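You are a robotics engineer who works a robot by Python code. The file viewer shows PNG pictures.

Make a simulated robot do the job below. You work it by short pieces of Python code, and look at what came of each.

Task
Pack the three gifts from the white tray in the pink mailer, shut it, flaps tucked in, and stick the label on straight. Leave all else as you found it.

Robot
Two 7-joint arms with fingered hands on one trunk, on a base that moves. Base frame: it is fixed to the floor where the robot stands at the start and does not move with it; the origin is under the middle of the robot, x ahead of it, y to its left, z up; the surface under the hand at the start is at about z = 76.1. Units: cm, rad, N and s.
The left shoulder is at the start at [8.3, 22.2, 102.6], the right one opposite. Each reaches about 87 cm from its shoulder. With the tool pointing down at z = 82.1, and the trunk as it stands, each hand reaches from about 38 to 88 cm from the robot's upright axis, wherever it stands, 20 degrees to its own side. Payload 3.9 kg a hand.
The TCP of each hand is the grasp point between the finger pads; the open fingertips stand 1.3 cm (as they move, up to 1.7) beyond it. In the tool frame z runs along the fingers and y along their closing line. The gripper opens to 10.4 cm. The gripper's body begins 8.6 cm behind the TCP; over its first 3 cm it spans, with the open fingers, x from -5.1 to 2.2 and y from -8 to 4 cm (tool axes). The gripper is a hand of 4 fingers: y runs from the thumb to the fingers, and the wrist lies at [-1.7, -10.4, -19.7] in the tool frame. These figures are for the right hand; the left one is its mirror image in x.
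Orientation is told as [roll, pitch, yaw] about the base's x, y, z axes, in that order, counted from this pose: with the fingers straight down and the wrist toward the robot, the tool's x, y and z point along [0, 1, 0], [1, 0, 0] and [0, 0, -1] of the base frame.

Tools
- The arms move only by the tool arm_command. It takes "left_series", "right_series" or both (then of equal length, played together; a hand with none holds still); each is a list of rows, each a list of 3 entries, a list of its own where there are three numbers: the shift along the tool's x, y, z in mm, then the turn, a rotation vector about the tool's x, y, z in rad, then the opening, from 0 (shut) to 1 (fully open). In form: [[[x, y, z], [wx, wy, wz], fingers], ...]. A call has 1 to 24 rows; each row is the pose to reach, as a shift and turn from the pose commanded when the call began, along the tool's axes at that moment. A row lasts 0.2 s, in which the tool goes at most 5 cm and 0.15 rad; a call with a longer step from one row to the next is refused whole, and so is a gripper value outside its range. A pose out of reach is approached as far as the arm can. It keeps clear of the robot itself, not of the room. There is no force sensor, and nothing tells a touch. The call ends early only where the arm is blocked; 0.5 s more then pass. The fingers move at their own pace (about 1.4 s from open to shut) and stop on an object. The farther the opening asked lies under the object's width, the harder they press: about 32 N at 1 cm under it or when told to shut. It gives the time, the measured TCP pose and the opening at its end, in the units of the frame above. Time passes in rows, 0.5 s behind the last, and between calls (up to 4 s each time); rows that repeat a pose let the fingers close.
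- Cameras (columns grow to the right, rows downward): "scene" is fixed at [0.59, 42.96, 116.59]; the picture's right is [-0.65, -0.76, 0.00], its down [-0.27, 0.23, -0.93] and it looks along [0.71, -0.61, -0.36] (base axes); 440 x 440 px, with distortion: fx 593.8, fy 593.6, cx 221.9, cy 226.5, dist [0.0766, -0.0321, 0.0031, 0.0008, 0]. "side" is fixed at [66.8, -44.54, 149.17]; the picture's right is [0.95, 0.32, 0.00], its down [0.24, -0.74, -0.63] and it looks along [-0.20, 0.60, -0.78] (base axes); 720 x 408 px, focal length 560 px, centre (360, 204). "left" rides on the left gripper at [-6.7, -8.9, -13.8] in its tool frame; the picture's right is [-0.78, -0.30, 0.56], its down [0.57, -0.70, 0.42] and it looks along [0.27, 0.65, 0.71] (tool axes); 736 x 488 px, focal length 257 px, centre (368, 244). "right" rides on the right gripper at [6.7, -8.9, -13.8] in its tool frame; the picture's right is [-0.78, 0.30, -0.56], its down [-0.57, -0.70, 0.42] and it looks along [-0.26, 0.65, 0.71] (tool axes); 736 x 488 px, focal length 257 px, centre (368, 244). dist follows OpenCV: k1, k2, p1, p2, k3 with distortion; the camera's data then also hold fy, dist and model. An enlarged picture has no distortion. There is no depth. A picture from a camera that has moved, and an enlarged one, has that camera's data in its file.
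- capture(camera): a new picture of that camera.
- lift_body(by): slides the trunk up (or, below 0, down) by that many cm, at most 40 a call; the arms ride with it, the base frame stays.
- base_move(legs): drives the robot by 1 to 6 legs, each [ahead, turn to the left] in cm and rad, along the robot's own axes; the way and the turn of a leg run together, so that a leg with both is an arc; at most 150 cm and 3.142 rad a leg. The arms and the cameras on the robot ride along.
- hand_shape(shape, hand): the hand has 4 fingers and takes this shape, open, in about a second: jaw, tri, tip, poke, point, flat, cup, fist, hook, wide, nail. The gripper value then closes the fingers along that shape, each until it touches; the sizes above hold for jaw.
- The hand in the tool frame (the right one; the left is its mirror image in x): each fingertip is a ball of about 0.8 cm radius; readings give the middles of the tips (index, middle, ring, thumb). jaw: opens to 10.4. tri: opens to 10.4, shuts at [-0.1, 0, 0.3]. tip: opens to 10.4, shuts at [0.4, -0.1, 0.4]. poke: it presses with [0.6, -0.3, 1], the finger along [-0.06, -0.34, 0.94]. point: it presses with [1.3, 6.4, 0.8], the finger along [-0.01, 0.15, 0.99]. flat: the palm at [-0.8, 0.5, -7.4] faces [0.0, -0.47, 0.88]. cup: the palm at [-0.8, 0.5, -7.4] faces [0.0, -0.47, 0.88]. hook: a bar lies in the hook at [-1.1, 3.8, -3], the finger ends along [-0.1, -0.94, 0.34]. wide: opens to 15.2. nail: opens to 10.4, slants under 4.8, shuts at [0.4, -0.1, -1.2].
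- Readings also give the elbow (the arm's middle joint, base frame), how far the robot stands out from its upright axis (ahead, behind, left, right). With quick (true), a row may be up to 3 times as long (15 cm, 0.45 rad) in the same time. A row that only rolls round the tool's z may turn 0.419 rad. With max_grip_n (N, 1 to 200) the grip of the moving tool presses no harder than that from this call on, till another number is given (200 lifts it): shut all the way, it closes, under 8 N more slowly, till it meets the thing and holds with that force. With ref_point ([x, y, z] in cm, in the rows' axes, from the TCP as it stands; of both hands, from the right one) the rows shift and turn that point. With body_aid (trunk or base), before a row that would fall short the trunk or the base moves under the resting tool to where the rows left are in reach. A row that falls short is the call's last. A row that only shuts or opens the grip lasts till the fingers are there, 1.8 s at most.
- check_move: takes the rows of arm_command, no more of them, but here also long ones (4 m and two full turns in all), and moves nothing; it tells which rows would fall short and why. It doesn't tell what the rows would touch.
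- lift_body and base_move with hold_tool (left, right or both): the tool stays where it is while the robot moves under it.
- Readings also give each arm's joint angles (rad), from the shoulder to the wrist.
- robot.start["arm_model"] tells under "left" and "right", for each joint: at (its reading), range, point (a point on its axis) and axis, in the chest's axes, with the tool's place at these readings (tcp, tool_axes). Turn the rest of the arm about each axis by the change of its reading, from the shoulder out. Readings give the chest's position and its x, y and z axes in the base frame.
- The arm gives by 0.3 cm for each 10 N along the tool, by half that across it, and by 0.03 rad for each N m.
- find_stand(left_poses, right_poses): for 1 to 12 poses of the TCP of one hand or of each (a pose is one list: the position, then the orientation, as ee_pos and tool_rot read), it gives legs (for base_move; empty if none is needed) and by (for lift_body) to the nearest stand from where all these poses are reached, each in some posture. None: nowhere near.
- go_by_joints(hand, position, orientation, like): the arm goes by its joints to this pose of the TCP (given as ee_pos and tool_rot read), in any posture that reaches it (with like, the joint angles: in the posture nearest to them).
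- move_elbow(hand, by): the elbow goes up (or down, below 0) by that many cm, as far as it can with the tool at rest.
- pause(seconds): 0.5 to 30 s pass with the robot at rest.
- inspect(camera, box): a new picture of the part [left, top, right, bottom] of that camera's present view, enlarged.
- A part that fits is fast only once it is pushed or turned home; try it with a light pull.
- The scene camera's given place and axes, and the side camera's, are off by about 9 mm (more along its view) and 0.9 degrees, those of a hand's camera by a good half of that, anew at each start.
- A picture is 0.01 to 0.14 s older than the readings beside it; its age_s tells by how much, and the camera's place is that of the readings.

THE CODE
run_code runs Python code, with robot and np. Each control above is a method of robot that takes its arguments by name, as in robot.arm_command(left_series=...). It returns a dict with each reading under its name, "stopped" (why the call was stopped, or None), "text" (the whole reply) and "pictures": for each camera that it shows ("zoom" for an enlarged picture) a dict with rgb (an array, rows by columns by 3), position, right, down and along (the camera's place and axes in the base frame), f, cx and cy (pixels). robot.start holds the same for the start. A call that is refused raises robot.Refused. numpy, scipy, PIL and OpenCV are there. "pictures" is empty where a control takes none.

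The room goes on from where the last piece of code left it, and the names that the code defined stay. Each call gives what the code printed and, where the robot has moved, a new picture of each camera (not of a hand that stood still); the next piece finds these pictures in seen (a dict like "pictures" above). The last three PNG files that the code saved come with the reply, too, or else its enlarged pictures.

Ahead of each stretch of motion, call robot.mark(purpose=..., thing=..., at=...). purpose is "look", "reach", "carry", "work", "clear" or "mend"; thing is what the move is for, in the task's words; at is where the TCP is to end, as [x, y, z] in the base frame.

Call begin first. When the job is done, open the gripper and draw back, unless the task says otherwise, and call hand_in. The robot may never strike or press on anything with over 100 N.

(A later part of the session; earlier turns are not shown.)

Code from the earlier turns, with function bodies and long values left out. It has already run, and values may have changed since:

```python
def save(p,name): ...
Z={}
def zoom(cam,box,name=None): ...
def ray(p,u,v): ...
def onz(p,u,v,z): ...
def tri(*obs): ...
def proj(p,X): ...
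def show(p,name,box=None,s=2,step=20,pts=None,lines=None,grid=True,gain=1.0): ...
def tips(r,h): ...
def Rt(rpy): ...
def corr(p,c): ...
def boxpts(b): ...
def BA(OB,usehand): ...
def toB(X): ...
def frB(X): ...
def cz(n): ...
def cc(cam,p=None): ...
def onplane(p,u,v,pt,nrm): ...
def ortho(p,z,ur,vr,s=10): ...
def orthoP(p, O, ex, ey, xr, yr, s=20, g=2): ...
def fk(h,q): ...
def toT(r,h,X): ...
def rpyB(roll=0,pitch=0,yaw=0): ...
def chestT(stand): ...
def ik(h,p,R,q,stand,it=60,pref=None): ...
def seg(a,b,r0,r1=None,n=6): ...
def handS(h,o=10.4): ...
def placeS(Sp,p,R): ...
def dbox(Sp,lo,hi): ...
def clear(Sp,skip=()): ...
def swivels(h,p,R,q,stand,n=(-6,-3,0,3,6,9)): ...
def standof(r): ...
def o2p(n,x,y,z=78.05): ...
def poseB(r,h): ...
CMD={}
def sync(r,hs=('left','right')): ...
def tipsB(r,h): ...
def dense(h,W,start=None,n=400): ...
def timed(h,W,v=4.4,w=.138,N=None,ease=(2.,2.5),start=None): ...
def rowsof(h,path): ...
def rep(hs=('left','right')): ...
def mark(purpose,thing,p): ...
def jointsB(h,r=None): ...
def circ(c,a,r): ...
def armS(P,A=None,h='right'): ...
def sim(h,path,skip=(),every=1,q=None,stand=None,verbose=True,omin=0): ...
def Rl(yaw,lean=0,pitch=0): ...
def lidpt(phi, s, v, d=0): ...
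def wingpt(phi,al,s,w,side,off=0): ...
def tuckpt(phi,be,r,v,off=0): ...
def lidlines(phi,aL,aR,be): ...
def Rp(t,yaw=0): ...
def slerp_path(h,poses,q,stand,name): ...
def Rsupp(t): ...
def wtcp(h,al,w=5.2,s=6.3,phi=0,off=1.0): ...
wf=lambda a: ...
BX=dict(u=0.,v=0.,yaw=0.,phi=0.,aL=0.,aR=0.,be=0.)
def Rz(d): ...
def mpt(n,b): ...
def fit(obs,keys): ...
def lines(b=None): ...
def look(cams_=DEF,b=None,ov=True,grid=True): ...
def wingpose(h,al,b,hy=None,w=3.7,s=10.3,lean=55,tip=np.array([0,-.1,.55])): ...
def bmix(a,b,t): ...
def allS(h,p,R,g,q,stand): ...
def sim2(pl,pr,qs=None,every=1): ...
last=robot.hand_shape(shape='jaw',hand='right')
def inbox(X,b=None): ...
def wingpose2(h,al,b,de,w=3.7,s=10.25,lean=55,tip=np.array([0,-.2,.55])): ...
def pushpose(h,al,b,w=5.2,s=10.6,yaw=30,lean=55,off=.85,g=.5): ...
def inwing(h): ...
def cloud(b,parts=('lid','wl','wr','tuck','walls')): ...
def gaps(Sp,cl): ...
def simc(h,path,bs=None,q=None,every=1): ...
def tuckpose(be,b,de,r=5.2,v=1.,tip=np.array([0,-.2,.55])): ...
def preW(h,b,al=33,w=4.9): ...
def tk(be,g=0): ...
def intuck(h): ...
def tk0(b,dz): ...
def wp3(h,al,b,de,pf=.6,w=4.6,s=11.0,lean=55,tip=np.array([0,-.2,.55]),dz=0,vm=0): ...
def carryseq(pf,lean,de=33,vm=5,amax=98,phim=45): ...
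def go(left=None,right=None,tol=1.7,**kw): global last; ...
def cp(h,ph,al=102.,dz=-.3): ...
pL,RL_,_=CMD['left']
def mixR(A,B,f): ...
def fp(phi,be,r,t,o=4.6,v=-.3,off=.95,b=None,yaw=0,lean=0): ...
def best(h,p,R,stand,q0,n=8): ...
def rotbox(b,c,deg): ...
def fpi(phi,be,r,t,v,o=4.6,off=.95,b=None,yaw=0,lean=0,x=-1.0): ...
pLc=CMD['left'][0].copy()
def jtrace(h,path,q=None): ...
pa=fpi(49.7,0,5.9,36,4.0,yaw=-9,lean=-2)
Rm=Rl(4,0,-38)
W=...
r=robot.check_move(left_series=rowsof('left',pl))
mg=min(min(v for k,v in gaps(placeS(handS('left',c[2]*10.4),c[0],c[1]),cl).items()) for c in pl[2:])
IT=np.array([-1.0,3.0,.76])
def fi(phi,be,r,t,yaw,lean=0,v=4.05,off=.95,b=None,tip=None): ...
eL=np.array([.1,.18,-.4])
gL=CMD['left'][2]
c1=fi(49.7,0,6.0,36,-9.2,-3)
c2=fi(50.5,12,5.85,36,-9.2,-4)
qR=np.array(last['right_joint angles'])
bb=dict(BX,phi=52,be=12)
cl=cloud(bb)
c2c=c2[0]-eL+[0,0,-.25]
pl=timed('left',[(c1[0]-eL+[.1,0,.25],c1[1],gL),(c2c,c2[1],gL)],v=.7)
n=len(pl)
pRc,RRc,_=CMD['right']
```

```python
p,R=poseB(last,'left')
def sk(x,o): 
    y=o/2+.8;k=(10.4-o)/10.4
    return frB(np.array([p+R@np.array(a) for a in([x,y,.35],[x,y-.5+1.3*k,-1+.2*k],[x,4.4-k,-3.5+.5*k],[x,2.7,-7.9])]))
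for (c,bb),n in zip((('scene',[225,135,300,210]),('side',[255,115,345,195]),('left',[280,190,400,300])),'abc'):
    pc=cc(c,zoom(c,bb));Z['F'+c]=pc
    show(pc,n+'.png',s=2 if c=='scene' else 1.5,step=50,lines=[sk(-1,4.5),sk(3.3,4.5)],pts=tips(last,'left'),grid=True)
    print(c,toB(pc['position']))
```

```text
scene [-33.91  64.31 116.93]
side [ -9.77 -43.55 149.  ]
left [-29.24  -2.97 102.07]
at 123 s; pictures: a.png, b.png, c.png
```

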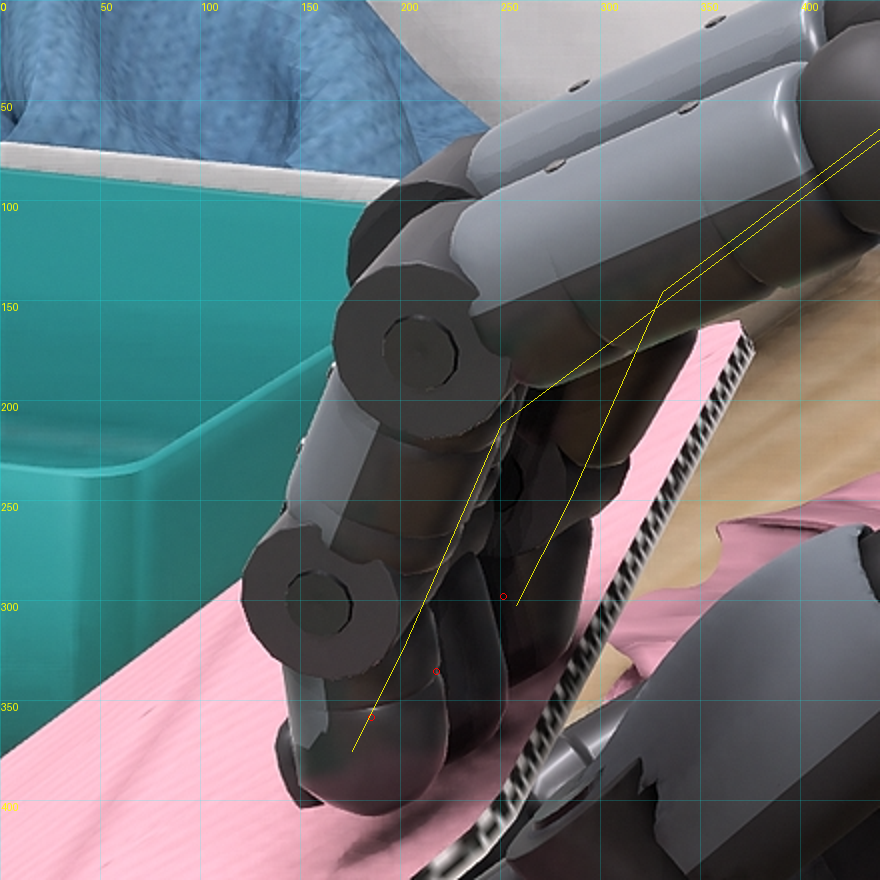

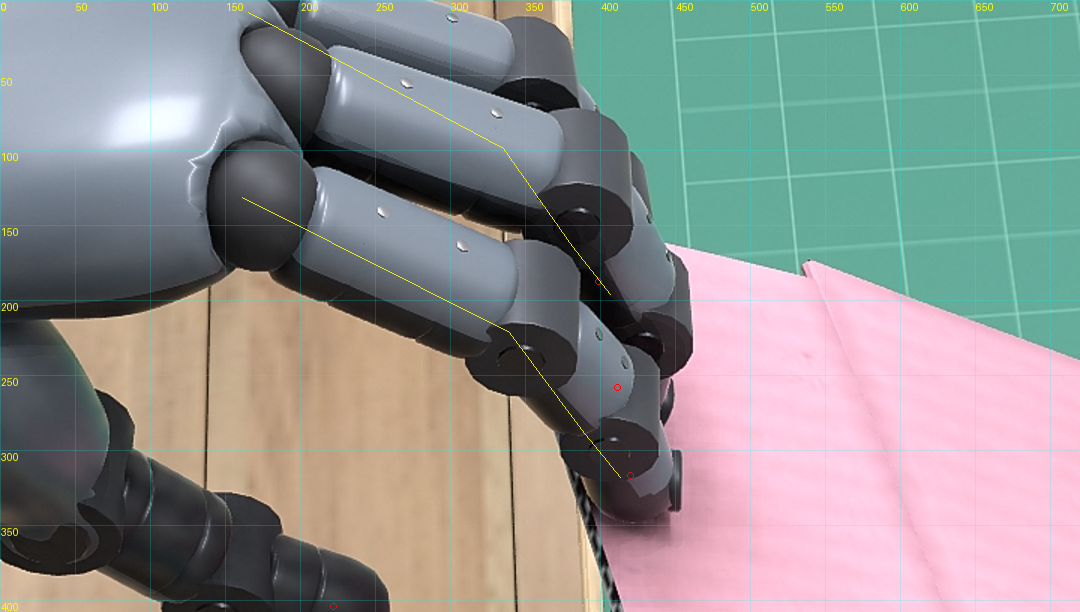

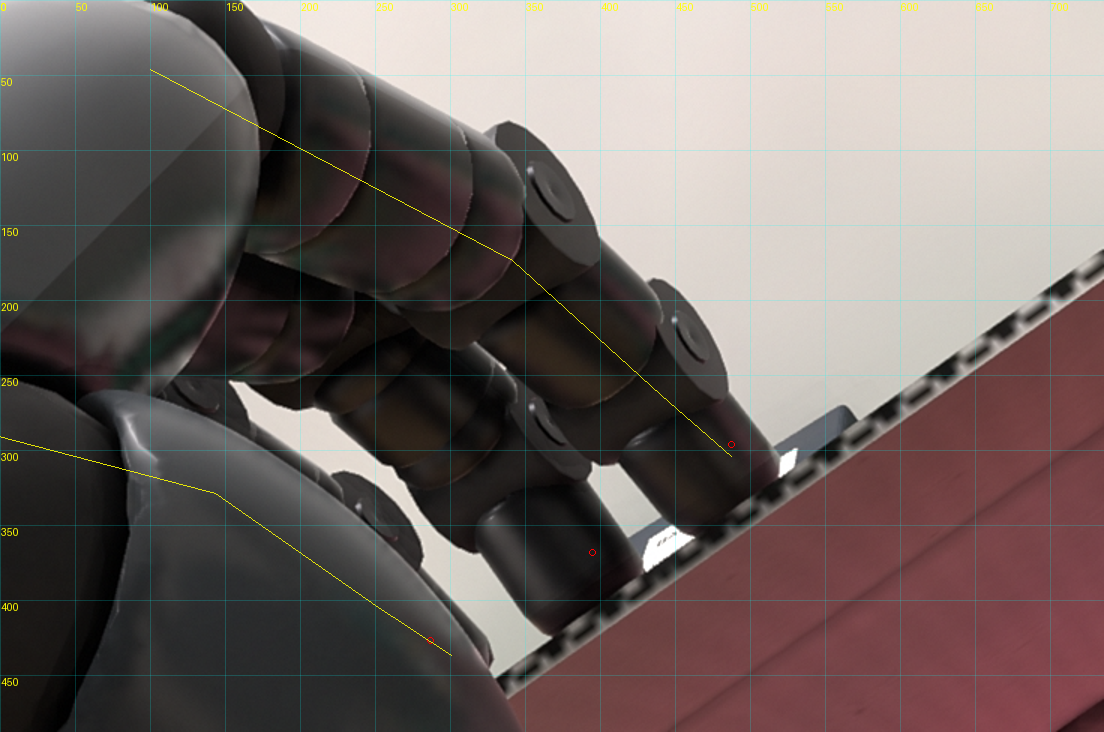

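```python
BX.update(phi=50.0,be=9.5)
pRc,RRc,_=CMD['right']
Rb=Rz(BX['yaw'])@Rl(25,45);TT=np.array([0,-.9,.6])
def bs(gap,v=5.0,z=81.3,b=None,R=Rb): return inbox([8.03+.95+gap,v,z],b)-R@TT
R1=Rz(4)@RRc;R2=Rz(12)@RRc
open_=[(pRc+[0,0,.15],RRc,.08),(pRc+[0,-.05,.5],Rz(2)@RRc,.17),(pRc+[-.1,-.1,.8],R1,.23)]
W=[(pRc+[-2.9,-.9,1.3],R2,.23),(np.array([-6.2,-17.5,89]),mixR(R2,Rb,.12),.15),(np.array([1.5,-19.5,89]),mixR(R2,Rb,.4),0),(np.array([11,-12,87]),mixR(R2,Rb,.8),0),(bs(2.5,1.5,83),Rb,0),(bs(.5),Rb,0)]
pr=timed('right',W,start=open_[-1]);print(len(pr))
q=simc('right',open_+pr)
_=sim2([CMD['left']]*(len(pr)+3),open_+pr,every=3)
r=robot.check_move(right_series=rowsof('right',(open_+pr)[::2]));print(r['text'][:300])
```

```text
19
0 [ -3.37 -11.79  86.76] g0.08 e0.0 [-0.26  0.11 -0.9   1.76 -1.06 -1.31  3.  ] elb [-43. -38.  98.] {'lid': 3.9, 'wl': 20.3, 'wr': -0.6, 'tuck': 3.5, 'walls': -0.5} arm 8.0 zmin 83.0
1 [ -3.37 -11.84  87.11] g0.17 e0.0 [-0.27  0.14 -0.91  1.79 -1.04 -1.29  2.97] elb [-43. -39.  99.] {'lid': 3.6, 'wl': 20.1, 'wr': -0.3, 'tuck': 3.3, 'walls': -0.3} arm 8.2 zmin 83.2
2 [ -3.47 -11.89  87.41] g0.23 e0.0 [-0.27  0.16 -0.91  1.82 -1.03 -1.26  2.95] elb [-43. -40.  99.] {'lid': 3.4, 'wl': 19.8, 'wr': -0.1, 'tuck': 3.1, 'walls': 0.0} arm 8.5 zmin 83.4
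3 [ -4.39 -11.95  87.51] g0.23 e0.0 [-0.3   0.19 -0.92  1.85 -1.03 -1.24  2.94] elb [-43. -40.  99.] {'lid': 4.0, 'wl': 19.7, 'wr': 0.3, 'tuck': 3.5, 'walls': 0.0} arm 9.6 zmin 83.5
4 [ -6.26 -12.63  87.88] g0.23 e0.0 [-0.35  0.29 -0.94  1.95 -1.01 -1.18  2.9 ] elb [-44. -43. 100.] {'lid': 5.1, 'wl': 20.1, 'wr': 1.4, 'tuck': 4.4, 'walls': 0.6} arm 11.9 zmin 83.8
5 [ -6.24 -15.73  88.69] g0.19 e0.0 [-0.39  0.47 -0.9   2.07 -0.93 -1.05  2.84] elb [-45. -48. 102.] {'lid': 5.4, 'wl': 23.5, 'wr': 2.8, 'tuck': 5.3, 'walls': 3.7} arm 14.2 zmin 84.8
6 [ -6.04 -17.84  89.  ] g0.13 e0.0 [-0.4   0.63 -0.85  2.13 -0.87 -0.92  2.81] elb [-44. -53. 104.] {'lid': 6.6, 'wl': 25.9, 'wr': 4.7, 'tuck': 6.6, 'walls': 5.7} arm 16.1 zmin 85.2
7 [ -4.47 -18.64  89.  ] g0.08 e0.0 [-0.36  0.74 -0.8   2.14 -0.79 -0.8   2.77] elb [-42. -55. 105.] {'lid': 6.9, 'wl': 27.2, 'wr': 5.3, 'tuck': 7.1, 'walls': 6.4} arm 16.6 zmin 85.3
8 [ -1.95 -19.2   89.  ] g0.03 e0.0 [-0.29  0.84 -0.77  2.11 -0.67 -0.67  2.71] elb [-39. -57. 107.] {'lid': 7.0, 'wl': 28.4, 'wr': 6.2, 'tuck': 7.7, 'walls': 7.2} arm 16.7 zmin 85.4
9 [  0.67 -19.48  89.  ] g0.00 e0.0 [-0.19  0.92 -0.76  2.05 -0.56 -0.54  2.66] elb [-35. -58. 108.] {'lid': 7.3, 'wl': 29.4, 'wr': 7.1, 'tuck': 8.7, 'walls': 7.9} arm 17.1 zmin 85.5
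10 [  2.8  -19.35  88.96] g0.00 e0.0 [-0.08  0.99 -0.79  1.98 -0.48 -0.41  2.61] elb [-32. -59. 109.] {'lid': 7.5, 'wl': 29.8, 'wr': 7.4, 'tuck': 9.6, 'walls': 8.1} arm 17.7 zmin 85.5
11 [  5.02 -18.62  88.76] g0.00 e0.0 [ 0.07  1.04 -0.86  1.89 -0.4  -0.28  2.55] elb [-29. -59. 110.] {'lid': 7.2, 'wl': 29.7, 'wr': 7.2, 'tuck': 10.5, 'walls': 7.8} arm 18.0 zmin 85.3
12 [  7.2  -17.42  88.42] g0.00 e0.0 [ 0.23  1.05 -0.96  1.79 -0.33 -0.16  2.49] elb [-25. -58. 112.] {'lid': 6.7, 'wl': 29.1, 'wr': 6.7, 'tuck': 11.4, 'walls': 7.1} arm 18.2 zmin 85.1
13 [  9.15 -15.81  87.99] g0.00 e0.0 [ 0.41  1.04 -1.09  1.66 -0.27 -0.03  2.45] elb [-21. -56. 113.] {'lid': 5.9, 'wl': 28.0, 'wr': 5.9, 'tuck': 12.4, 'walls': 5.9} arm 18.3 zmin 84.7
14 [ 10.59 -13.77  87.45] g0.00 e0.0 [ 0.57  1.   -1.22  1.52 -0.24  0.09  2.42] elb [-18. -54. 113.] {'lid': 4.8, 'wl': 26.2, 'wr': 4.8, 'tuck': 13.2, 'walls': 4.4} arm 17.8 zmin 84.2
15 [ 11.   -11.07  86.79] g0.00 e0.0 [ 0.7   0.92 -1.33  1.4  -0.25  0.19  2.4 ] elb [-15. -52. 114.] {'lid': 3.0, 'wl': 23.6, 'wr': 3.0, 'tuck': 12.1, 'walls': 2.7} arm 16.6 zmin 83.6
16 [10.93 -7.01 86.04] g0.00 e0.0 [ 0.81  0.81 -1.43  1.27 -0.26  0.27  2.39] elb [-13. -48. 114.] {'lid': 2.1, 'wl': 19.6, 'wr': 2.4, 'tuck': 10.3, 'walls': 2.2} arm 13.9 zmin 83.0
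17 [10.81 -2.84 85.25] g0.00 e0.0 [ 0.89  0.68 -1.49  1.12 -0.26  0.34  2.38] elb [-11. -44. 113.] {'lid': 2.1, 'wl': 15.6, 'wr': 4.2, 'tuck': 9.2, 'walls': 2.2} arm 10.9 zmin 82.2
18 [10.61  1.3  84.34] g0.00 e0.0 [ 0.95  0.53 -1.54  0.95 -0.24  0.39  2.36] elb [-11. -39. 113.] {'lid': 2.4, 'wl': 11.8, 'wr': 6.0, 'tuck': 9.3, 'walls': 2.4} arm 7.7 zmin 81.4
19 [10.    5.25 83.03] g0.00 e0.0 [ 0.96  0.38 -1.56  0.79 -0.22  0.41  2.34] elb [-11. -35. 112.] {'lid': 2.5, 'wl': 8.3, 'wr': 4.9, 'tuck': 8.9, 'walls': 2.5} arm 3.9 zmin 80.1
20 [ 8.32  6.89 82.06] g0.00 e0.0 [ 0.94  0.34 -1.56  0.8  -0.23  0.37  2.34] elb [-12. -34. 111.] {'lid': 1.1, 'wl': 6.1, 'wr': 3.3, 'tuck': 7.0, 'walls': 1.1} arm 1.4 zmin 79.1
21 [ 7.72  7.39 81.72] g0.00 e0.0 [ 0.94  0.33 -1.56  0.81 -0.23  0.35  2.33] elb [-12. -34. 111.] {'lid': 0.7, 'wl': 5.4, 'wr': 2.7, 'tuck': 6.3, 'walls': 0.6} arm 0.6 zmin 78.8
0 gap 3.9 [-29.  -3. 102.] | L e0.0 [-0.46  1.   -0.78  2.37 -1.15 -0.71  1.69] [-60.  28. 111.] | R e0.0 [-0.26  0.11 -0.9   1.76 -1.06 -1.31  3.  ] [-43. -38.  98.]
3 gap 4.7 [-29.  -3. 102.] | L e0.0 [-0.46  1.   -0.78  2.37 -1.15 -0.71  1.69] [-60.  28. 111.] | R e0.0 [-0.3   0.19 -0.92  1.85 -1.03 -1.24  2.94] [-43. -40.  99.]
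6 gap 15.4 [-29.  -3. 102.] | L e0.0 [-0.46  1.   -0.78  2.37 -1.15 -0.71  1.69] [-60.  28. 111.] | R e0.0 [-0.4   0.63 -0.85  2.13 -0.87 -0.92  2.81] [-44. -53. 104.]
9 gap 24.0 [-11.   3.  97.] | L e0.0 [-0.46  1.   -0.78  2.37 -1.15 -0.71  1.69] [-60.  28. 111.] | R e0.0 [-0.19  0.92 -0.76  2.05 -0.56 -0.54  2.66] [-35. -58. 108.]
12 gap 26.3 [-11.   3.  97.] | L e0.0 [-0.46  1.   -0.78  2.37 -1.15 -0.71  1.69] [-60.  28. 111.] | R e0.0 [ 0.23  1.05 -0.96  1.79 -0.33 -0.16  2.49] [-25. -58. 112.]
15 gap 25.0 [-11.   3.  97.] | L e0.0 [-0.46  1.   -0.78  2.37 -1.15 -0.71  1.69] [-60.  28. 111.] | R e0.0 [ 0.7   0.92 -1.33  1.4  -0.25  0.19  2.4 ] [-15. -52. 114.]
18 gap 17.8 [-11.   3.  97.] | L e0.0 [-0.46  1.   -0.78  2.37 -1.15 -0.71  1.69] [-60.  28. 111.] | R e0.0 [ 0.95  0.53 -1.54  0.95 -0.24  0.39  2.36] [-11. -39. 113.]
21 gap 12.7 [-11.   3.  97.] | L e0.0 [-0.46  1.   -0.78  2.37 -1.15 -0.71  1.69] [-60.  28. 111.] | R e0.0 [ 0.94  0.33 -1.56  0.81 -0.23  0.35  2.33] [-12. -34. 111.]
every row is in reach
right fingertips at the last pose, as now bent (base frame): [[62.3, 9.5, 82.2], [63.6, 9.3, 80.8], [64.4, 7.4, 80.0], [62.8, 7.9, 81.4]]
at 123 s; pictures: scene, side
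```

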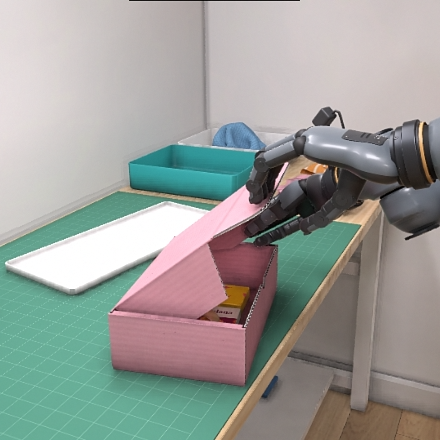

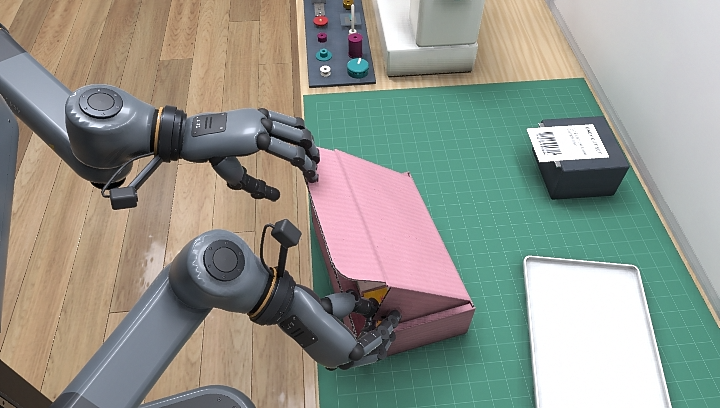

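```python
mark('clear','right side flap of the mailer',open_[-1][0])
go(right=open_,max_grip_n=200)
rep(['left']);intuck('left')
look((('scene',[60,110,320,400]),('side',[280,110,520,380]),('left',None)),grid=True)
for yw,ln,pt in ((25,45,0),(30,38,0),(30,32,0),(25,38,8),(25,45,10),(20,40,12),(35,35,0)):
    R=Rz(BX['yaw'])@Rl(yw,ln,pt);print(yw,ln,pt,end=' ');simc('right',[(bs(0,R=R),R,0)],q=np.array([0.94,0.33,-1.56,0.81,-0.23,0.35,2.33]))
```

```text
t 123.8 right tcp [ -3.31 -11.71  87.24] err [ 0.16  0.18 -0.17] [ 0.11 -0.22  0.02] open 2.01 q [-0.265, 0.166, -0.915, 1.812, -1.03, -1.267, 2.962] elbow [-42.32 -39.82  98.72]
  tipsT [[0.75, 1.77, 0.37], [-1.1, 1.83, 0.35], [-2.89, 0.96, -0.14], [-0.34, -2.01, 0.15]] 
  tipsB [[-2.0, -13.15, 87.08], [-3.06, -13.05, 85.56], [-4.75, -12.37, 84.64], [-4.08, -9.85, 87.57]]
  stand [-48.17 -15.66   0.2  126.91]
t 123.8 left tcp [-13.9    3.22  95.59] err [ 0.07 -0.25 -0.27] [0.08 0.14 0.13] open 4.53 q [-0.459, 0.993, -0.78, 2.365, -1.15, -0.716, 1.688] elbow [-59.58  27.99 111.18]
  tipsT [[-0.98, 2.96, 0.36], [1.06, 3.09, 0.36], [3.27, 3.11, -0.03], [-0.05, -3.07, 0.23]] 
  tipsB [[-11.29, 2.32, 97.09], [-11.18, 4.36, 97.05], [-11.39, 6.58, 97.26], [-16.25, 3.07, 93.61]]
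  stand [-48.17 -15.66   0.2  126.91]
left r,v,n [[6.31, 3.72, 0.47], [5.85, 5.7, 0.7], [5.76, 7.93, 0.99], [8.6, 5.43, -4.92]] normal in tool [ 0.05  0.91 -0.41]
25 45 0 0 [ 7.23  7.3  81.72] g0.00 e0.0 [ 0.93  0.35 -1.56  0.85 -0.24  0.33  2.34] elb [-12. -35. 111.] {'lid': 0.2, 'wl': 5.2, 'wr': 2.4, 'tuck': 5.8, 'walls': 0.1} arm 0.4 zmin 78.8
30 38 0 0 [ 7.17  7.42 81.77] g0.00 e0.0 [ 1.03  0.35 -1.67  0.84 -0.29  0.34  2.39] elb [-10. -34. 113.] {'lid': 0.2, 'wl': 5.0, 'wr': 4.2, 'tuck': 6.4, 'walls': 0.2} arm 1.6 zmin 79.1
30 32 0 0 [ 7.14  7.46 81.81] g0.00 e0.0 [ 1.11  0.37 -1.78  0.91 -0.34  0.24  2.49] elb [ -9. -33. 115.] {'lid': 0.1, 'wl': 4.9, 'wr': 4.8, 'tuck': 5.8, 'walls': 0.1} arm 2.3 zmin 79.4
25 38 8 0 [ 7.24  7.37 81.64] g0.00 e0.0 [ 1.14  0.33 -1.85  0.83 -0.26  0.33  2.66] elb [ -9. -32. 115.] {'lid': 0.3, 'wl': 5.2, 'wr': 5.4, 'tuck': 7.4, 'walls': 0.3} arm 3.1 zmin 78.9
25 45 10 0 [ 7.28  7.33 81.56] g0.00 e0.0 [ 1.07  0.3  -1.77  0.73 -0.19  0.45  2.6 ] elb [-10. -32. 113.] {'lid': 0.5, 'wl': 5.3, 'wr': 4.6, 'tuck': 8.0, 'walls': 0.3} arm 2.6 zmin 78.5
20 40 12 0 [ 7.29  7.28 81.56] g0.00 e0.0 [ 1.17  0.34 -1.91  0.86 -0.22  0.3   2.78] elb [ -9. -32. 116.] {'lid': 0.3, 'wl': 5.4, 'wr': 5.2, 'tuck': 7.2, 'walls': 0.3} arm 3.1 zmin 78.7
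35 35 0 0 [ 7.12  7.52 81.79] g0.00 e0.0 [ 1.07  0.32 -1.72  0.78 -0.3   0.41  2.37] elb [-10. -32. 113.] {'lid': 0.3, 'wl': 4.8, 'wr': 5.3, 'tuck': 6.6, 'walls': 0.2} arm 2.7 zmin 79.2
at 124 s; pictures: scene, right, side, a.png, b.png, c.png
```

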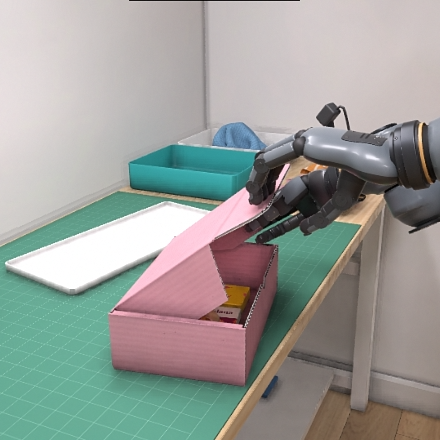

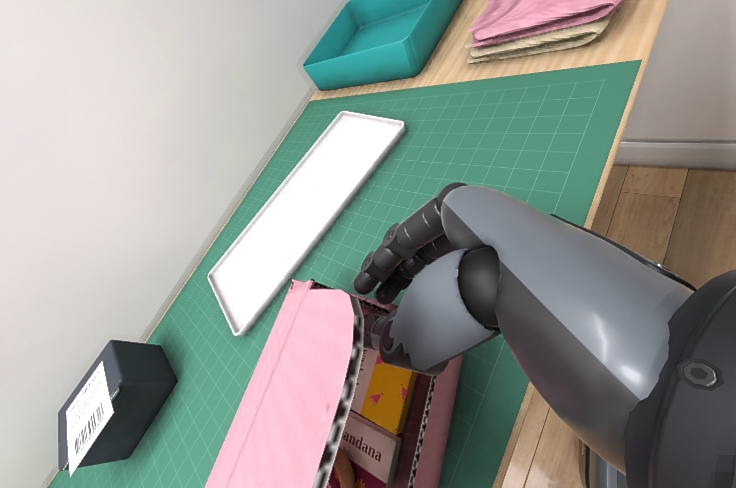

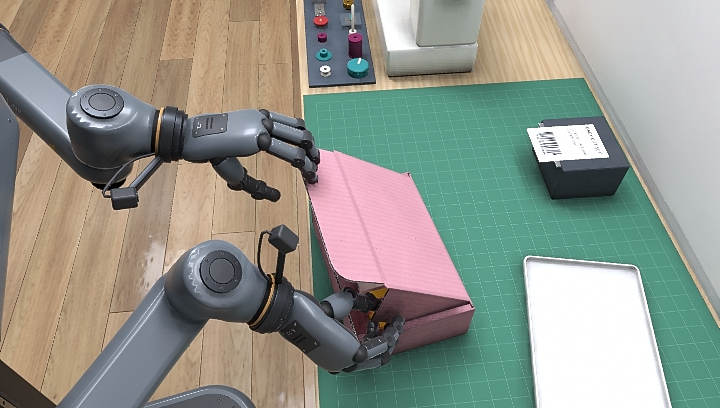

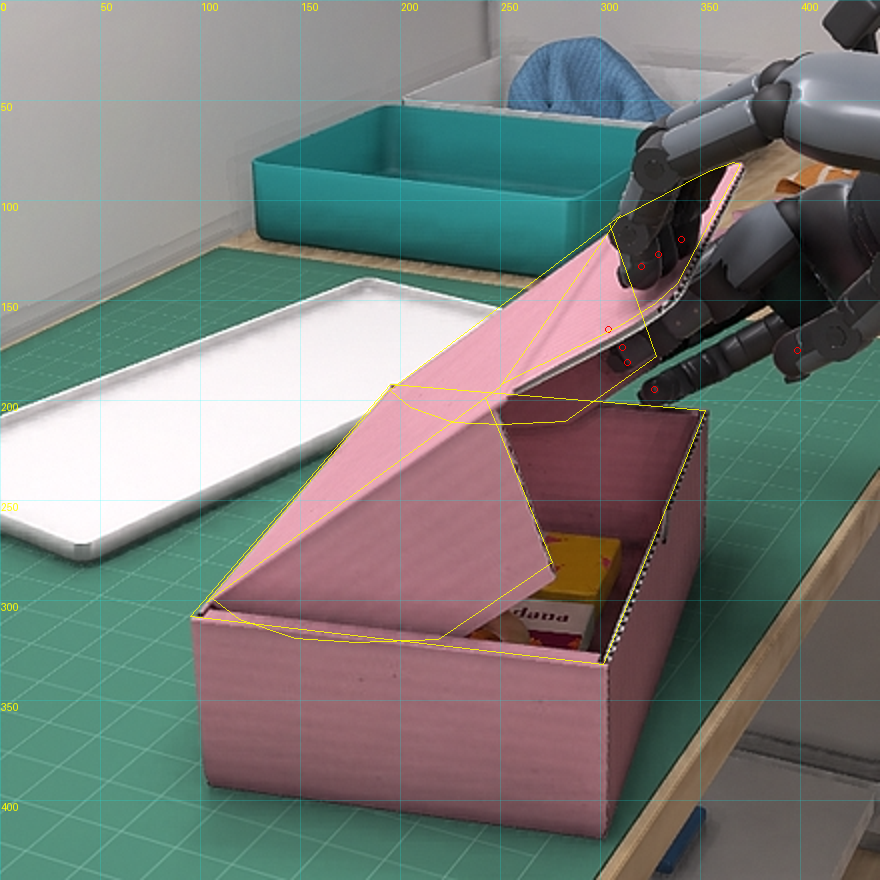

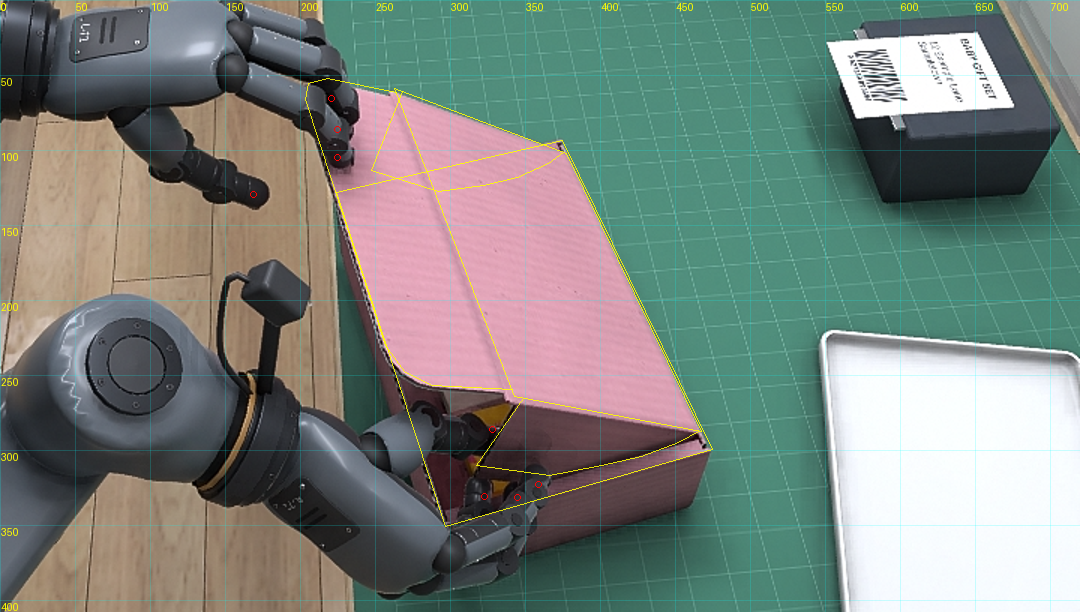

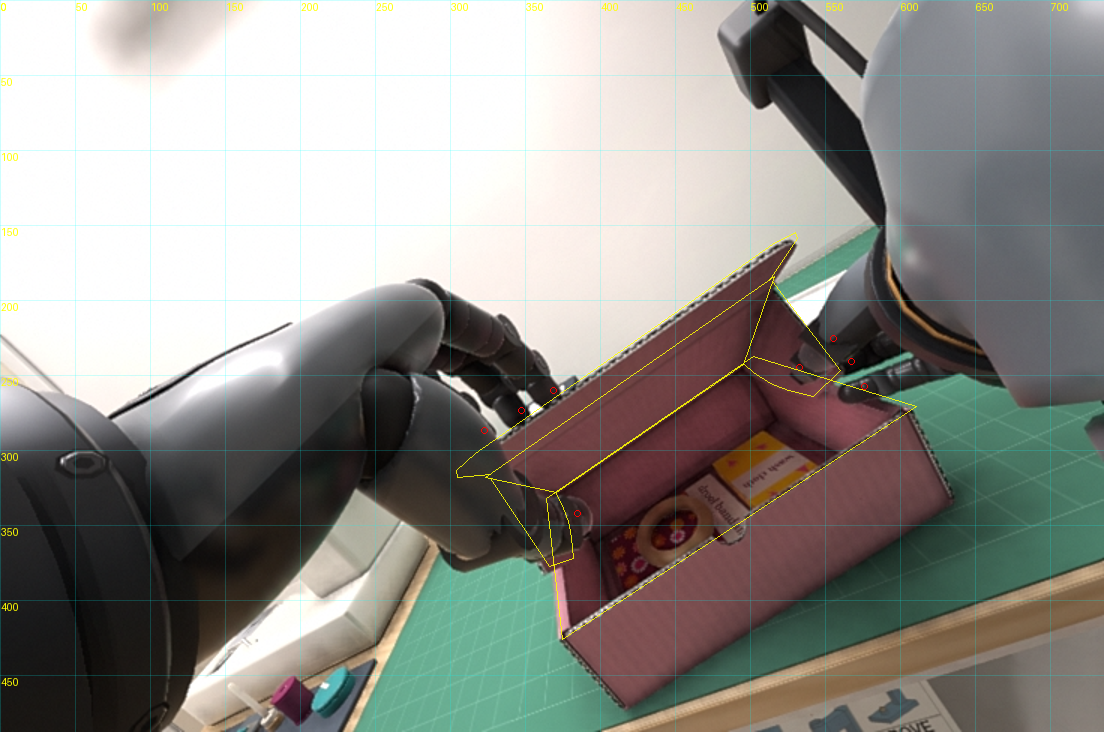

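```python
BX.update(phi=51.0,be=7.5,u=-1.62,yaw=11.3)
Rb=Rz(BX['yaw'])@Rl(32,36,2)
def bs(gap,v=5.0,z=82.0,b=None,R=Rb): return inbox([8.03+1.05+gap,v,z],b)-R@TT
pR0=CMD['right'][0].copy()
W=[(pRc+[-2.9,-.9,1.4],R2,.23),(np.array([-6.0,-17.2,89]),mixR(R2,Rb,.12),.15),(np.array([1.5,-18.5,89]),mixR(R2,Rb,.4),0),(np.array([11,-11,87]),mixR(R2,Rb,.8),0),(bs(2.5,1.5,83.5),Rb,0),(bs(.5),Rb,0)]
pr=timed('right',W);print(len(pr))
q=simc('right',pr,every=3)
# left: pivot on index tip
pc_,Rc_,_=CMD['left'];I0=pc_+Rc_@IT
er=inbox(tuckpt(51,7.5,1,0))-inbox(tuckpt(51,7.5,0,0))
def Lori(t,yaw=0,lean=0): return Rz(BX['yaw'])@Rl(yaw,lean,-t)
Rn=Lori(58,0,-1)
Wl=[(I0+er*.3*f-mixR(Rc_,Rn,f)@IT,mixR(Rc_,Rn,f),gL) for f in(.25,.5,.75,1)]
pl=timed('left',Wl,w=.06);print(len(pl))
pl=[tuple(CMD['left'])]*5+pl;pl+=[pl[-1]]*(len(pr)-len(pl))
qs=sim2(pl,pr,every=3)
print('fold poses')
q=qs['left']
for be,t,o in ((10,60,.3),(30,68,.3),(45,76,.3),(60,84,.3),(60,84,4.5),(80,75,4.5),(105,65,4.5)):
    p,R=fi(53,be,5.4,t,0,tip=np.array([0,o/2+.8,.7]),v=4.9)
    q=simc('left',[(p,R,o/10.4)],[dict(BX,phi=53,be=be)],q=q)
```

```text
20
0 [ -4.38 -11.97  87.55] g0.23 e0.0 [-0.29  0.2  -0.93  1.86 -1.02 -1.25  2.94] elb [-43. -41.  99.] {'lid': 3.7, 'wl': 19.7, 'wr': 0.3, 'tuck': 3.3, 'walls': 0.1} arm 9.4 zmin 83.5
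3 [ -5.93 -17.31  89.  ] g0.14 e0.0 [-0.38  0.61 -0.86  2.13 -0.86 -0.96  2.78] elb [-43. -52. 103.] {'lid': 5.9, 'wl': 25.4, 'wr': 4.2, 'tuck': 6.0, 'walls': 5.3} arm 15.4 zmin 85.2
6 [ -0.44 -18.43  89.  ] g0.01 e0.0 [-0.18  0.9  -0.8   2.09 -0.54 -0.64  2.58] elb [-36. -58. 107.] {'lid': 6.2, 'wl': 28.1, 'wr': 5.8, 'tuck': 7.3, 'walls': 6.9} arm 16.0 zmin 85.6
9 [  5.65 -17.35  88.67] g0.00 e0.0 [ 0.22  1.08 -0.98  1.91 -0.22 -0.32  2.35] elb [-25. -58. 112.] {'lid': 6.2, 'wl': 28.7, 'wr': 6.2, 'tuck': 10.1, 'walls': 6.9} arm 16.8 zmin 85.5
12 [ 10.61 -12.76  87.44] g0.00 e0.0 [ 0.8   1.04 -1.47  1.59  0.06  0.01  2.16] elb [-15. -53. 117.] {'lid': 4.2, 'wl': 25.2, 'wr': 4.2, 'tuck': 12.5, 'walls': 3.8} arm 16.3 zmin 84.5
15 [10.82 -2.67 85.56] g0.00 e0.0 [ 1.17  0.69 -1.86  1.2   0.11  0.28  2.17] elb [ -8. -41. 119.] {'lid': 2.4, 'wl': 15.4, 'wr': 4.9, 'tuck': 10.2, 'walls': 2.4} arm 11.0 zmin 82.8
18 [ 8.31  7.09 82.75] g0.00 e0.0 [ 1.21  0.34 -1.97  0.88  0.15  0.34  2.21] elb [ -9. -32. 117.] {'lid': 1.3, 'wl': 5.8, 'wr': 6.7, 'tuck': 8.6, 'walls': 1.3} arm 3.5 zmin 80.1
19 [ 7.7   7.6  82.45] g0.00 e0.0 [ 1.2   0.33 -1.96  0.89  0.15  0.32  2.21] elb [ -9. -32. 117.] {'lid': 0.9, 'wl': 5.0, 'wr': 6.3, 'tuck': 8.1, 'walls': 0.8} arm 2.8 zmin 79.8
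10
0 gap 4.8 [-29.  -3. 102.] | L e0.0 [-0.46  1.   -0.78  2.37 -1.15 -0.71  1.69] [-60.  28. 111.] | R e0.0 [-0.29  0.2  -0.93  1.86 -1.02 -1.25  2.94] [-43. -41.  99.]
3 gap 14.6 [-29.  -3. 102.] | L e0.0 [-0.46  1.   -0.78  2.37 -1.15 -0.71  1.69] [-60.  28. 111.] | R e0.0 [-0.38  0.61 -0.86  2.13 -0.86 -0.96  2.78] [-43. -52. 103.]
6 gap 22.5 [-13.   3. 101.] | L e0.0 [-0.47  0.96 -0.78  2.33 -1.26 -0.73  1.76] [-60.  27. 111.] | R e0.0 [-0.18  0.9  -0.8   2.09 -0.54 -0.64  2.58] [-36. -58. 107.]
9 gap 24.7 [-12.   3.  99.] | L e0.0 [-0.47  0.88 -0.81  2.22 -1.55 -0.82  1.94] [-60.  25. 109.] | R e0.0 [ 0.22  1.08 -0.98  1.91 -0.22 -0.32  2.35] [-25. -58. 112.]
12 gap 24.8 [-12.   3.  98.] | L e0.0 [-0.44  0.81 -0.85  2.11 -1.76 -0.96  2.07] [-60.  24. 107.] | R e0.0 [ 0.8   1.04 -1.47  1.59  0.06  0.01  2.16] [-15. -53. 117.]
15 gap 19.4 [-12.   3.  98.] | L e0.0 [-0.43  0.79 -0.86  2.07 -1.8  -1.    2.1 ] [-59.  24. 107.] | R e0.0 [ 1.17  0.69 -1.86  1.2   0.11  0.28  2.17] [ -8. -41. 119.]
18 gap 13.2 [-12.   3.  98.] | L e0.0 [-0.43  0.79 -0.86  2.07 -1.8  -1.    2.1 ] [-59.  24. 107.] | R e0.0 [ 1.21  0.34 -1.97  0.88  0.15  0.34  2.21] [ -9. -32. 117.]
19 gap 12.5 [-12.   3.  98.] | L e0.0 [-0.43  0.79 -0.86  2.07 -1.8  -1.    2.1 ] [-59.  24. 107.] | R e0.0 [ 1.2   0.33 -1.96  0.89  0.15  0.32  2.21] [ -9. -32. 117.]
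fold poses
0 [-12.32   3.31  95.67] g0.03 e0.0 [-0.4   0.76 -0.85  2.05 -1.81 -1.    2.09] elb [-58.  23. 106.] {'lid': 4.8, 'wl': 6.6, 'wr': 15.7, 'tuck': -0.1, 'walls': 10.4} arm 17.0 zmin 87.0
0 [-13.09   3.15  93.83] g0.03 e0.0 [-0.35  0.73 -0.89  1.89 -1.99 -1.14  2.26] elb [-57.  23. 105.] {'lid': 4.8, 'wl': 6.6, 'wr': 15.7, 'tuck': -0.3, 'walls': 8.8} arm 17.0 zmin 82.8
0 [-13.23   3.13  92.28] g0.03 e0.0 [-0.29  0.68 -0.91  1.72 -2.11 -1.28  2.39] elb [-56.  22. 104.] {'lid': 4.8, 'wl': 6.4, 'wr': 15.6, 'tuck': -0.4, 'walls': 7.3} arm 17.1 zmin 78.8
0 [-12.98   3.18  90.74] g0.03 e0.0 [-0.22  0.61 -0.92  1.53 -2.22 -1.43  2.5 ] elb [-53.  21. 102.] {'lid': 4.8, 'wl': 5.9, 'wr': 15.4, 'tuck': -0.6, 'walls': 5.8} arm 17.0 zmin 75.0
0 [-13.2    3.13  88.65] g0.43 e0.0 [-0.21  0.57 -0.93  1.44 -2.23 -1.46  2.54] elb [-53.  20. 102.] {'lid': 4.8, 'wl': 5.8, 'wr': 15.2, 'tuck': 0.1, 'walls': 2.7} arm 17.4 zmin 73.1
0 [-12.91   3.19  87.1 ] g0.43 e0.0 [-0.25  0.6  -0.93  1.52 -2.15 -1.33  2.49] elb [-54.  20. 102.] {'lid': 4.7, 'wl': 4.7, 'wr': 14.7, 'tuck': 0.3, 'walls': 2.2} arm 18.5 zmin 74.4
0 [-11.7    3.43  85.73] g0.43 e0.0 [-0.27  0.62 -0.9   1.61 -2.02 -1.15  2.41] elb [-55.  21. 103.] {'lid': 4.5, 'wl': 3.0, 'wr': 14.2, 'tuck': 0.3, 'walls': 1.4} arm 18.3 zmin 76.3
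at 124 s; pictures: none, as the robot has not moved
```

```python
r=robot.check_move(left_series=rowsof('left',pl),right_series=rowsof('right',pr));print(r['text'][:200])
if 'fall short' not in r['text']:
    mark('reach','back wall of the mailer (to steady it)',pr[-1][0])
    go(left=pl,right=pr)
    intuck('left')
    look((('scene',[60,110,320,400]),('side',[280,110,520,380]),('left',None)),grid=True)
```

```text
every row is in reach
left fingertips at the last pose, as now bent (base frame): [[46.5, -3.7, 97.2], [45.4, -2.0, 97.3], [43.9, -0.4, 97.5], [43.2, -4.8, 92.1]]
right fingertips at the last pose, as
t 128.3 left tcp [-13.5    3.11  94.98] err [ 0.23  0.08 -0.1 ] [-0.02  0.19 -0.1 ] open 4.46 q [-0.421, 0.792, -0.867, 2.07, -1.796, -0.997, 2.103] elbow [-58.95  23.87 106.81]
  tipsT [[-0.97, 3.1, 0.51], [1.06, 3.09, 0.36], [3.27, 3.11, -0.03], [-0.05, -3.07, 0.23]] 
  tipsB [[-11.28, 2.56, 97.34], [-11.77, 4.53, 97.39], [-12.48, 6.65, 97.6], [-14.9, 2.78, 92.26]]
t 128.3 right tcp [ 7.96  7.99 82.48] err [0.25 0.38 0.03] [-0.18 -0.    0.08] open 0.0 q [1.232, 0.311, -2.019, 0.897, 0.288, 0.312, 2.133] elbow [ -8.33 -30.95 117.  ]
  tipsT [[0.73, 0.44, 0.4], [-1.08, 0.35, 0.42], [-3.05, 0.49, 0.11], [-0.2, 0.03, 0.08]] 
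  tipsB [[7.71, 8.89, 82.57], [8.62, 7.74, 81.49], [9.91, 6.53, 80.59], [8.05, 7.92, 82.3]]
  stand [-48.05 -15.64   0.2  126.92]
left r,v,n [[6.32, 3.96, 0.9], [6.43, 5.99, 0.89], [6.78, 8.21, 0.92], [6.66, 4.89, -5.27]] normal in tool [ 0.    1.   -0.01]
at 130 s; pictures: scene, right, left, side, a.png, b.png, c.png
```

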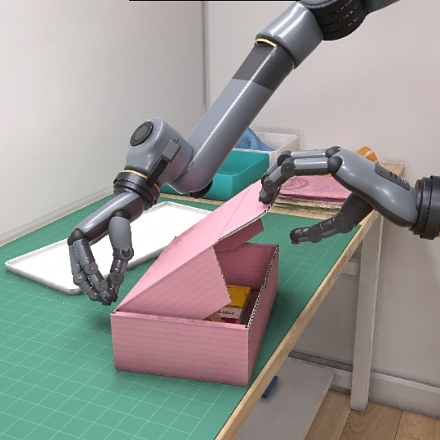

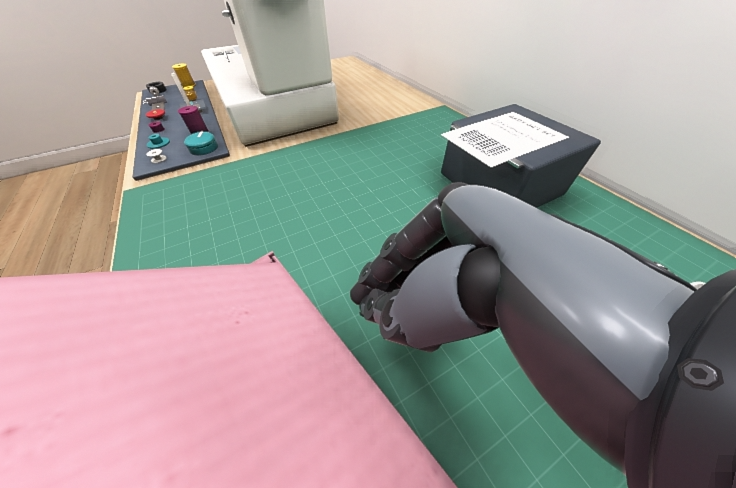

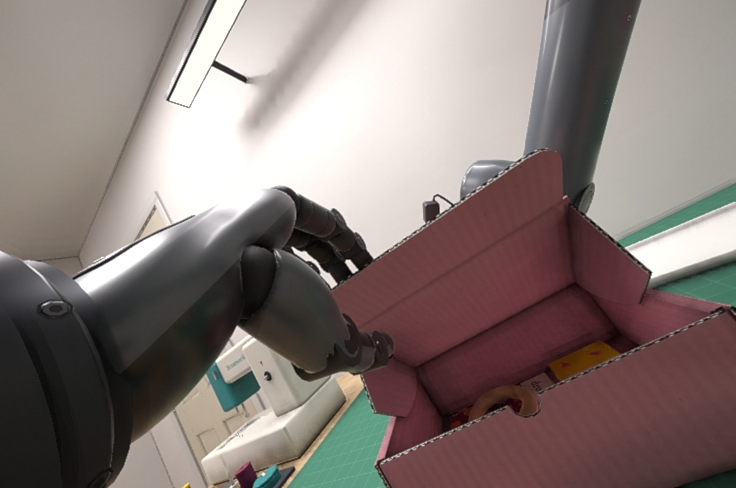

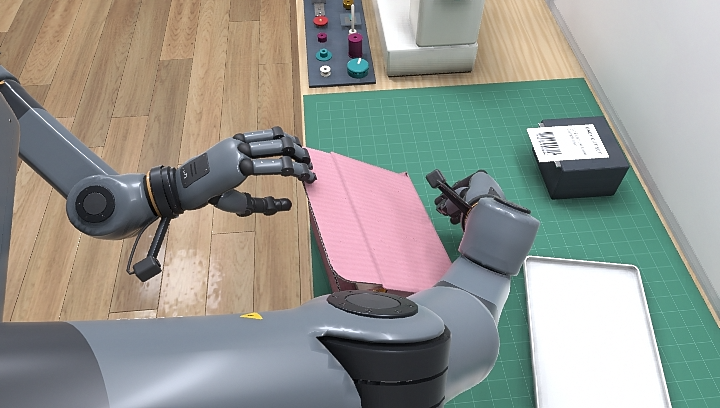

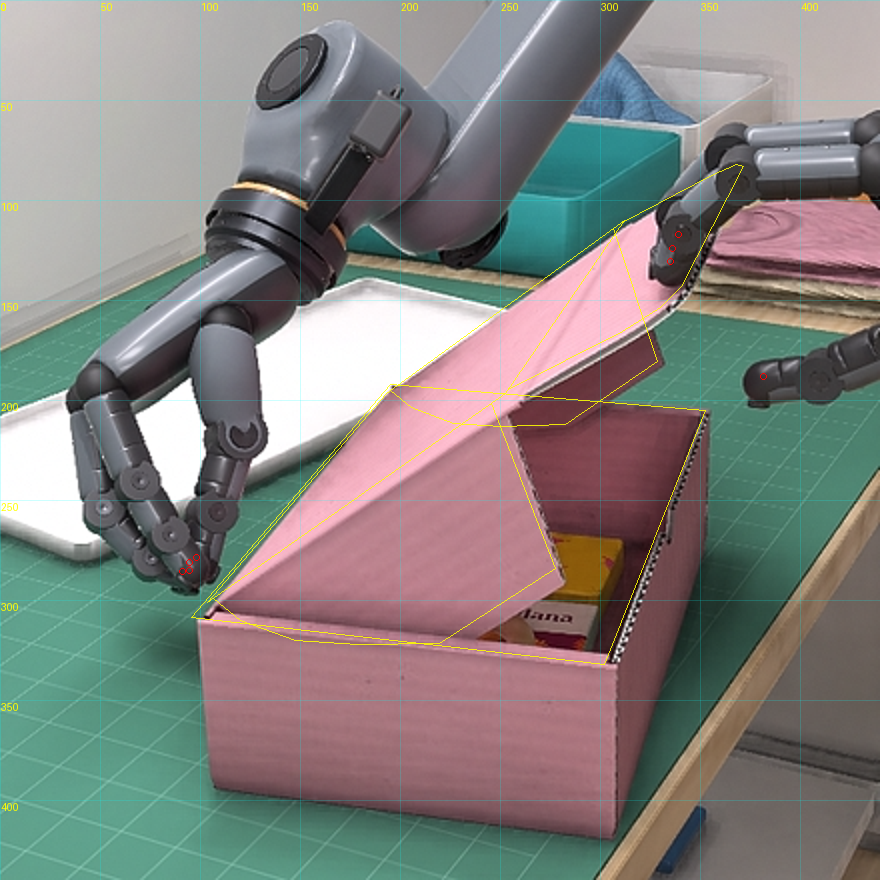

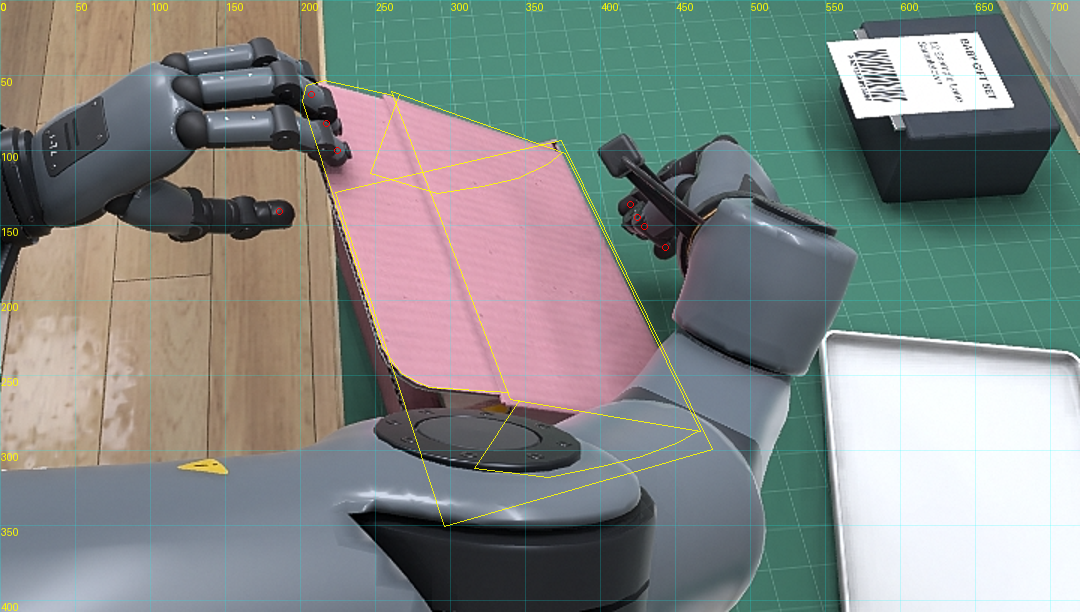

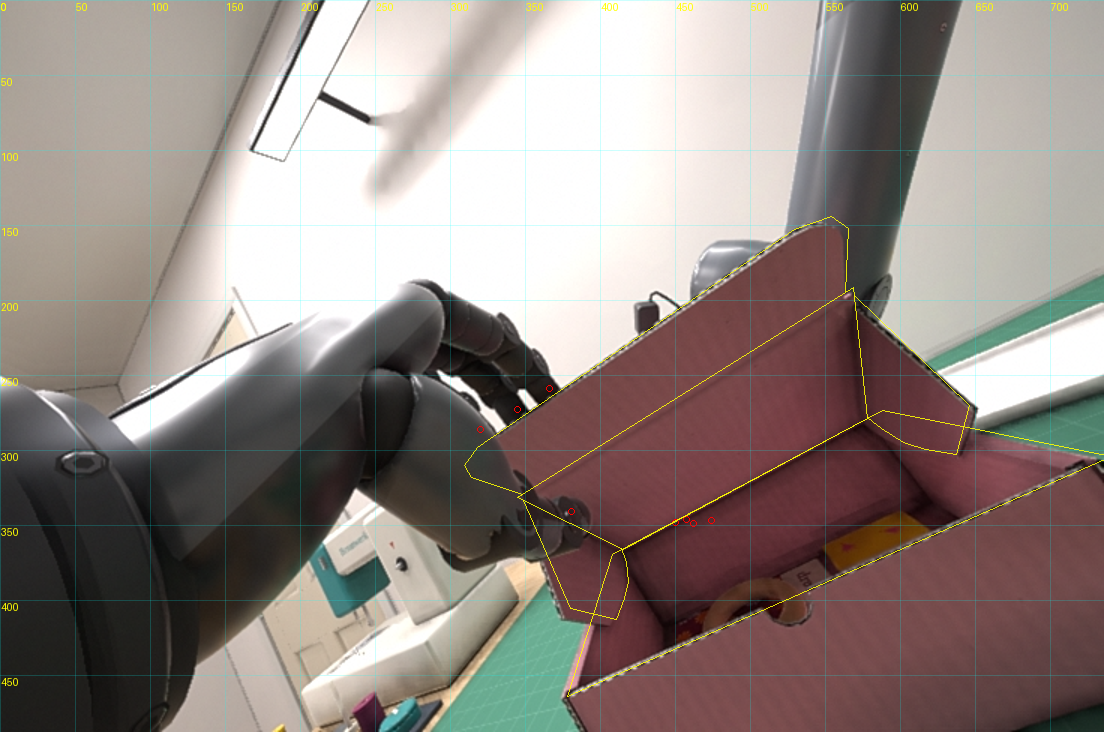

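```python
S_,D_,L_=Z['Lscene'],Z['Lside'],Z['Lleft']
obs=[(S_,'BLt',99,310),(S_,'BLb',107,394),(S_,'FLt',308,333),(S_,'FLb',308,419),(S_,'WL',282,290),(S_,'WR',332,181),(S_,'FRt',354,206),(D_,'BLt',369,95),(D_,'CL',257,63),(D_,'CR',336,266),(L_,'FLt',376,466),(L_,'WR',651,272),(L_,'CR',567,196)]
fit(obs,['u','v','yaw','phi'])
intuck('left')
look((('scene',[220,140,310,230]),('side',[265,125,355,205]),('left',[300,130,600,330])),grid=False)
def toM(X): return (np.array(X)-[BX['u'],BX['v'],0])@Rz(BX['yaw'])
print(toM(tipsB(last,'right')))
```

```text
{'u': -1.93, 'v': 0.51, 'yaw': 11.74, 'phi': 51.48, 'aL': 92, 'aR': 92, 'be': 7.5, 'pitch': 0.0} res [ 0.04  0.03 -0.07 -0.05 -0.04  0.04 -0.12  0.06  0.01 -0.2  -0.12  0.16  0.07 -0.02  0.12 -0.2  -0.1  -0.09  0.03  0.07  0.05  0.28 -0.22  0.1   0.34 -0.3 ]
left r,v,n [[6.02, 3.9, 1.25], [6.12, 5.94, 1.25], [6.45, 8.16, 1.29], [6.4, 4.86, -4.91]] normal in tool [ 0.    1.   -0.02]
[[11.15  6.24 82.57]
 [11.8   4.93 81.49]
 [12.82  3.48 80.59]
 [11.28  5.22 82.3 ]]
at 133 s; pictures: a.png, b.png, c.png
```

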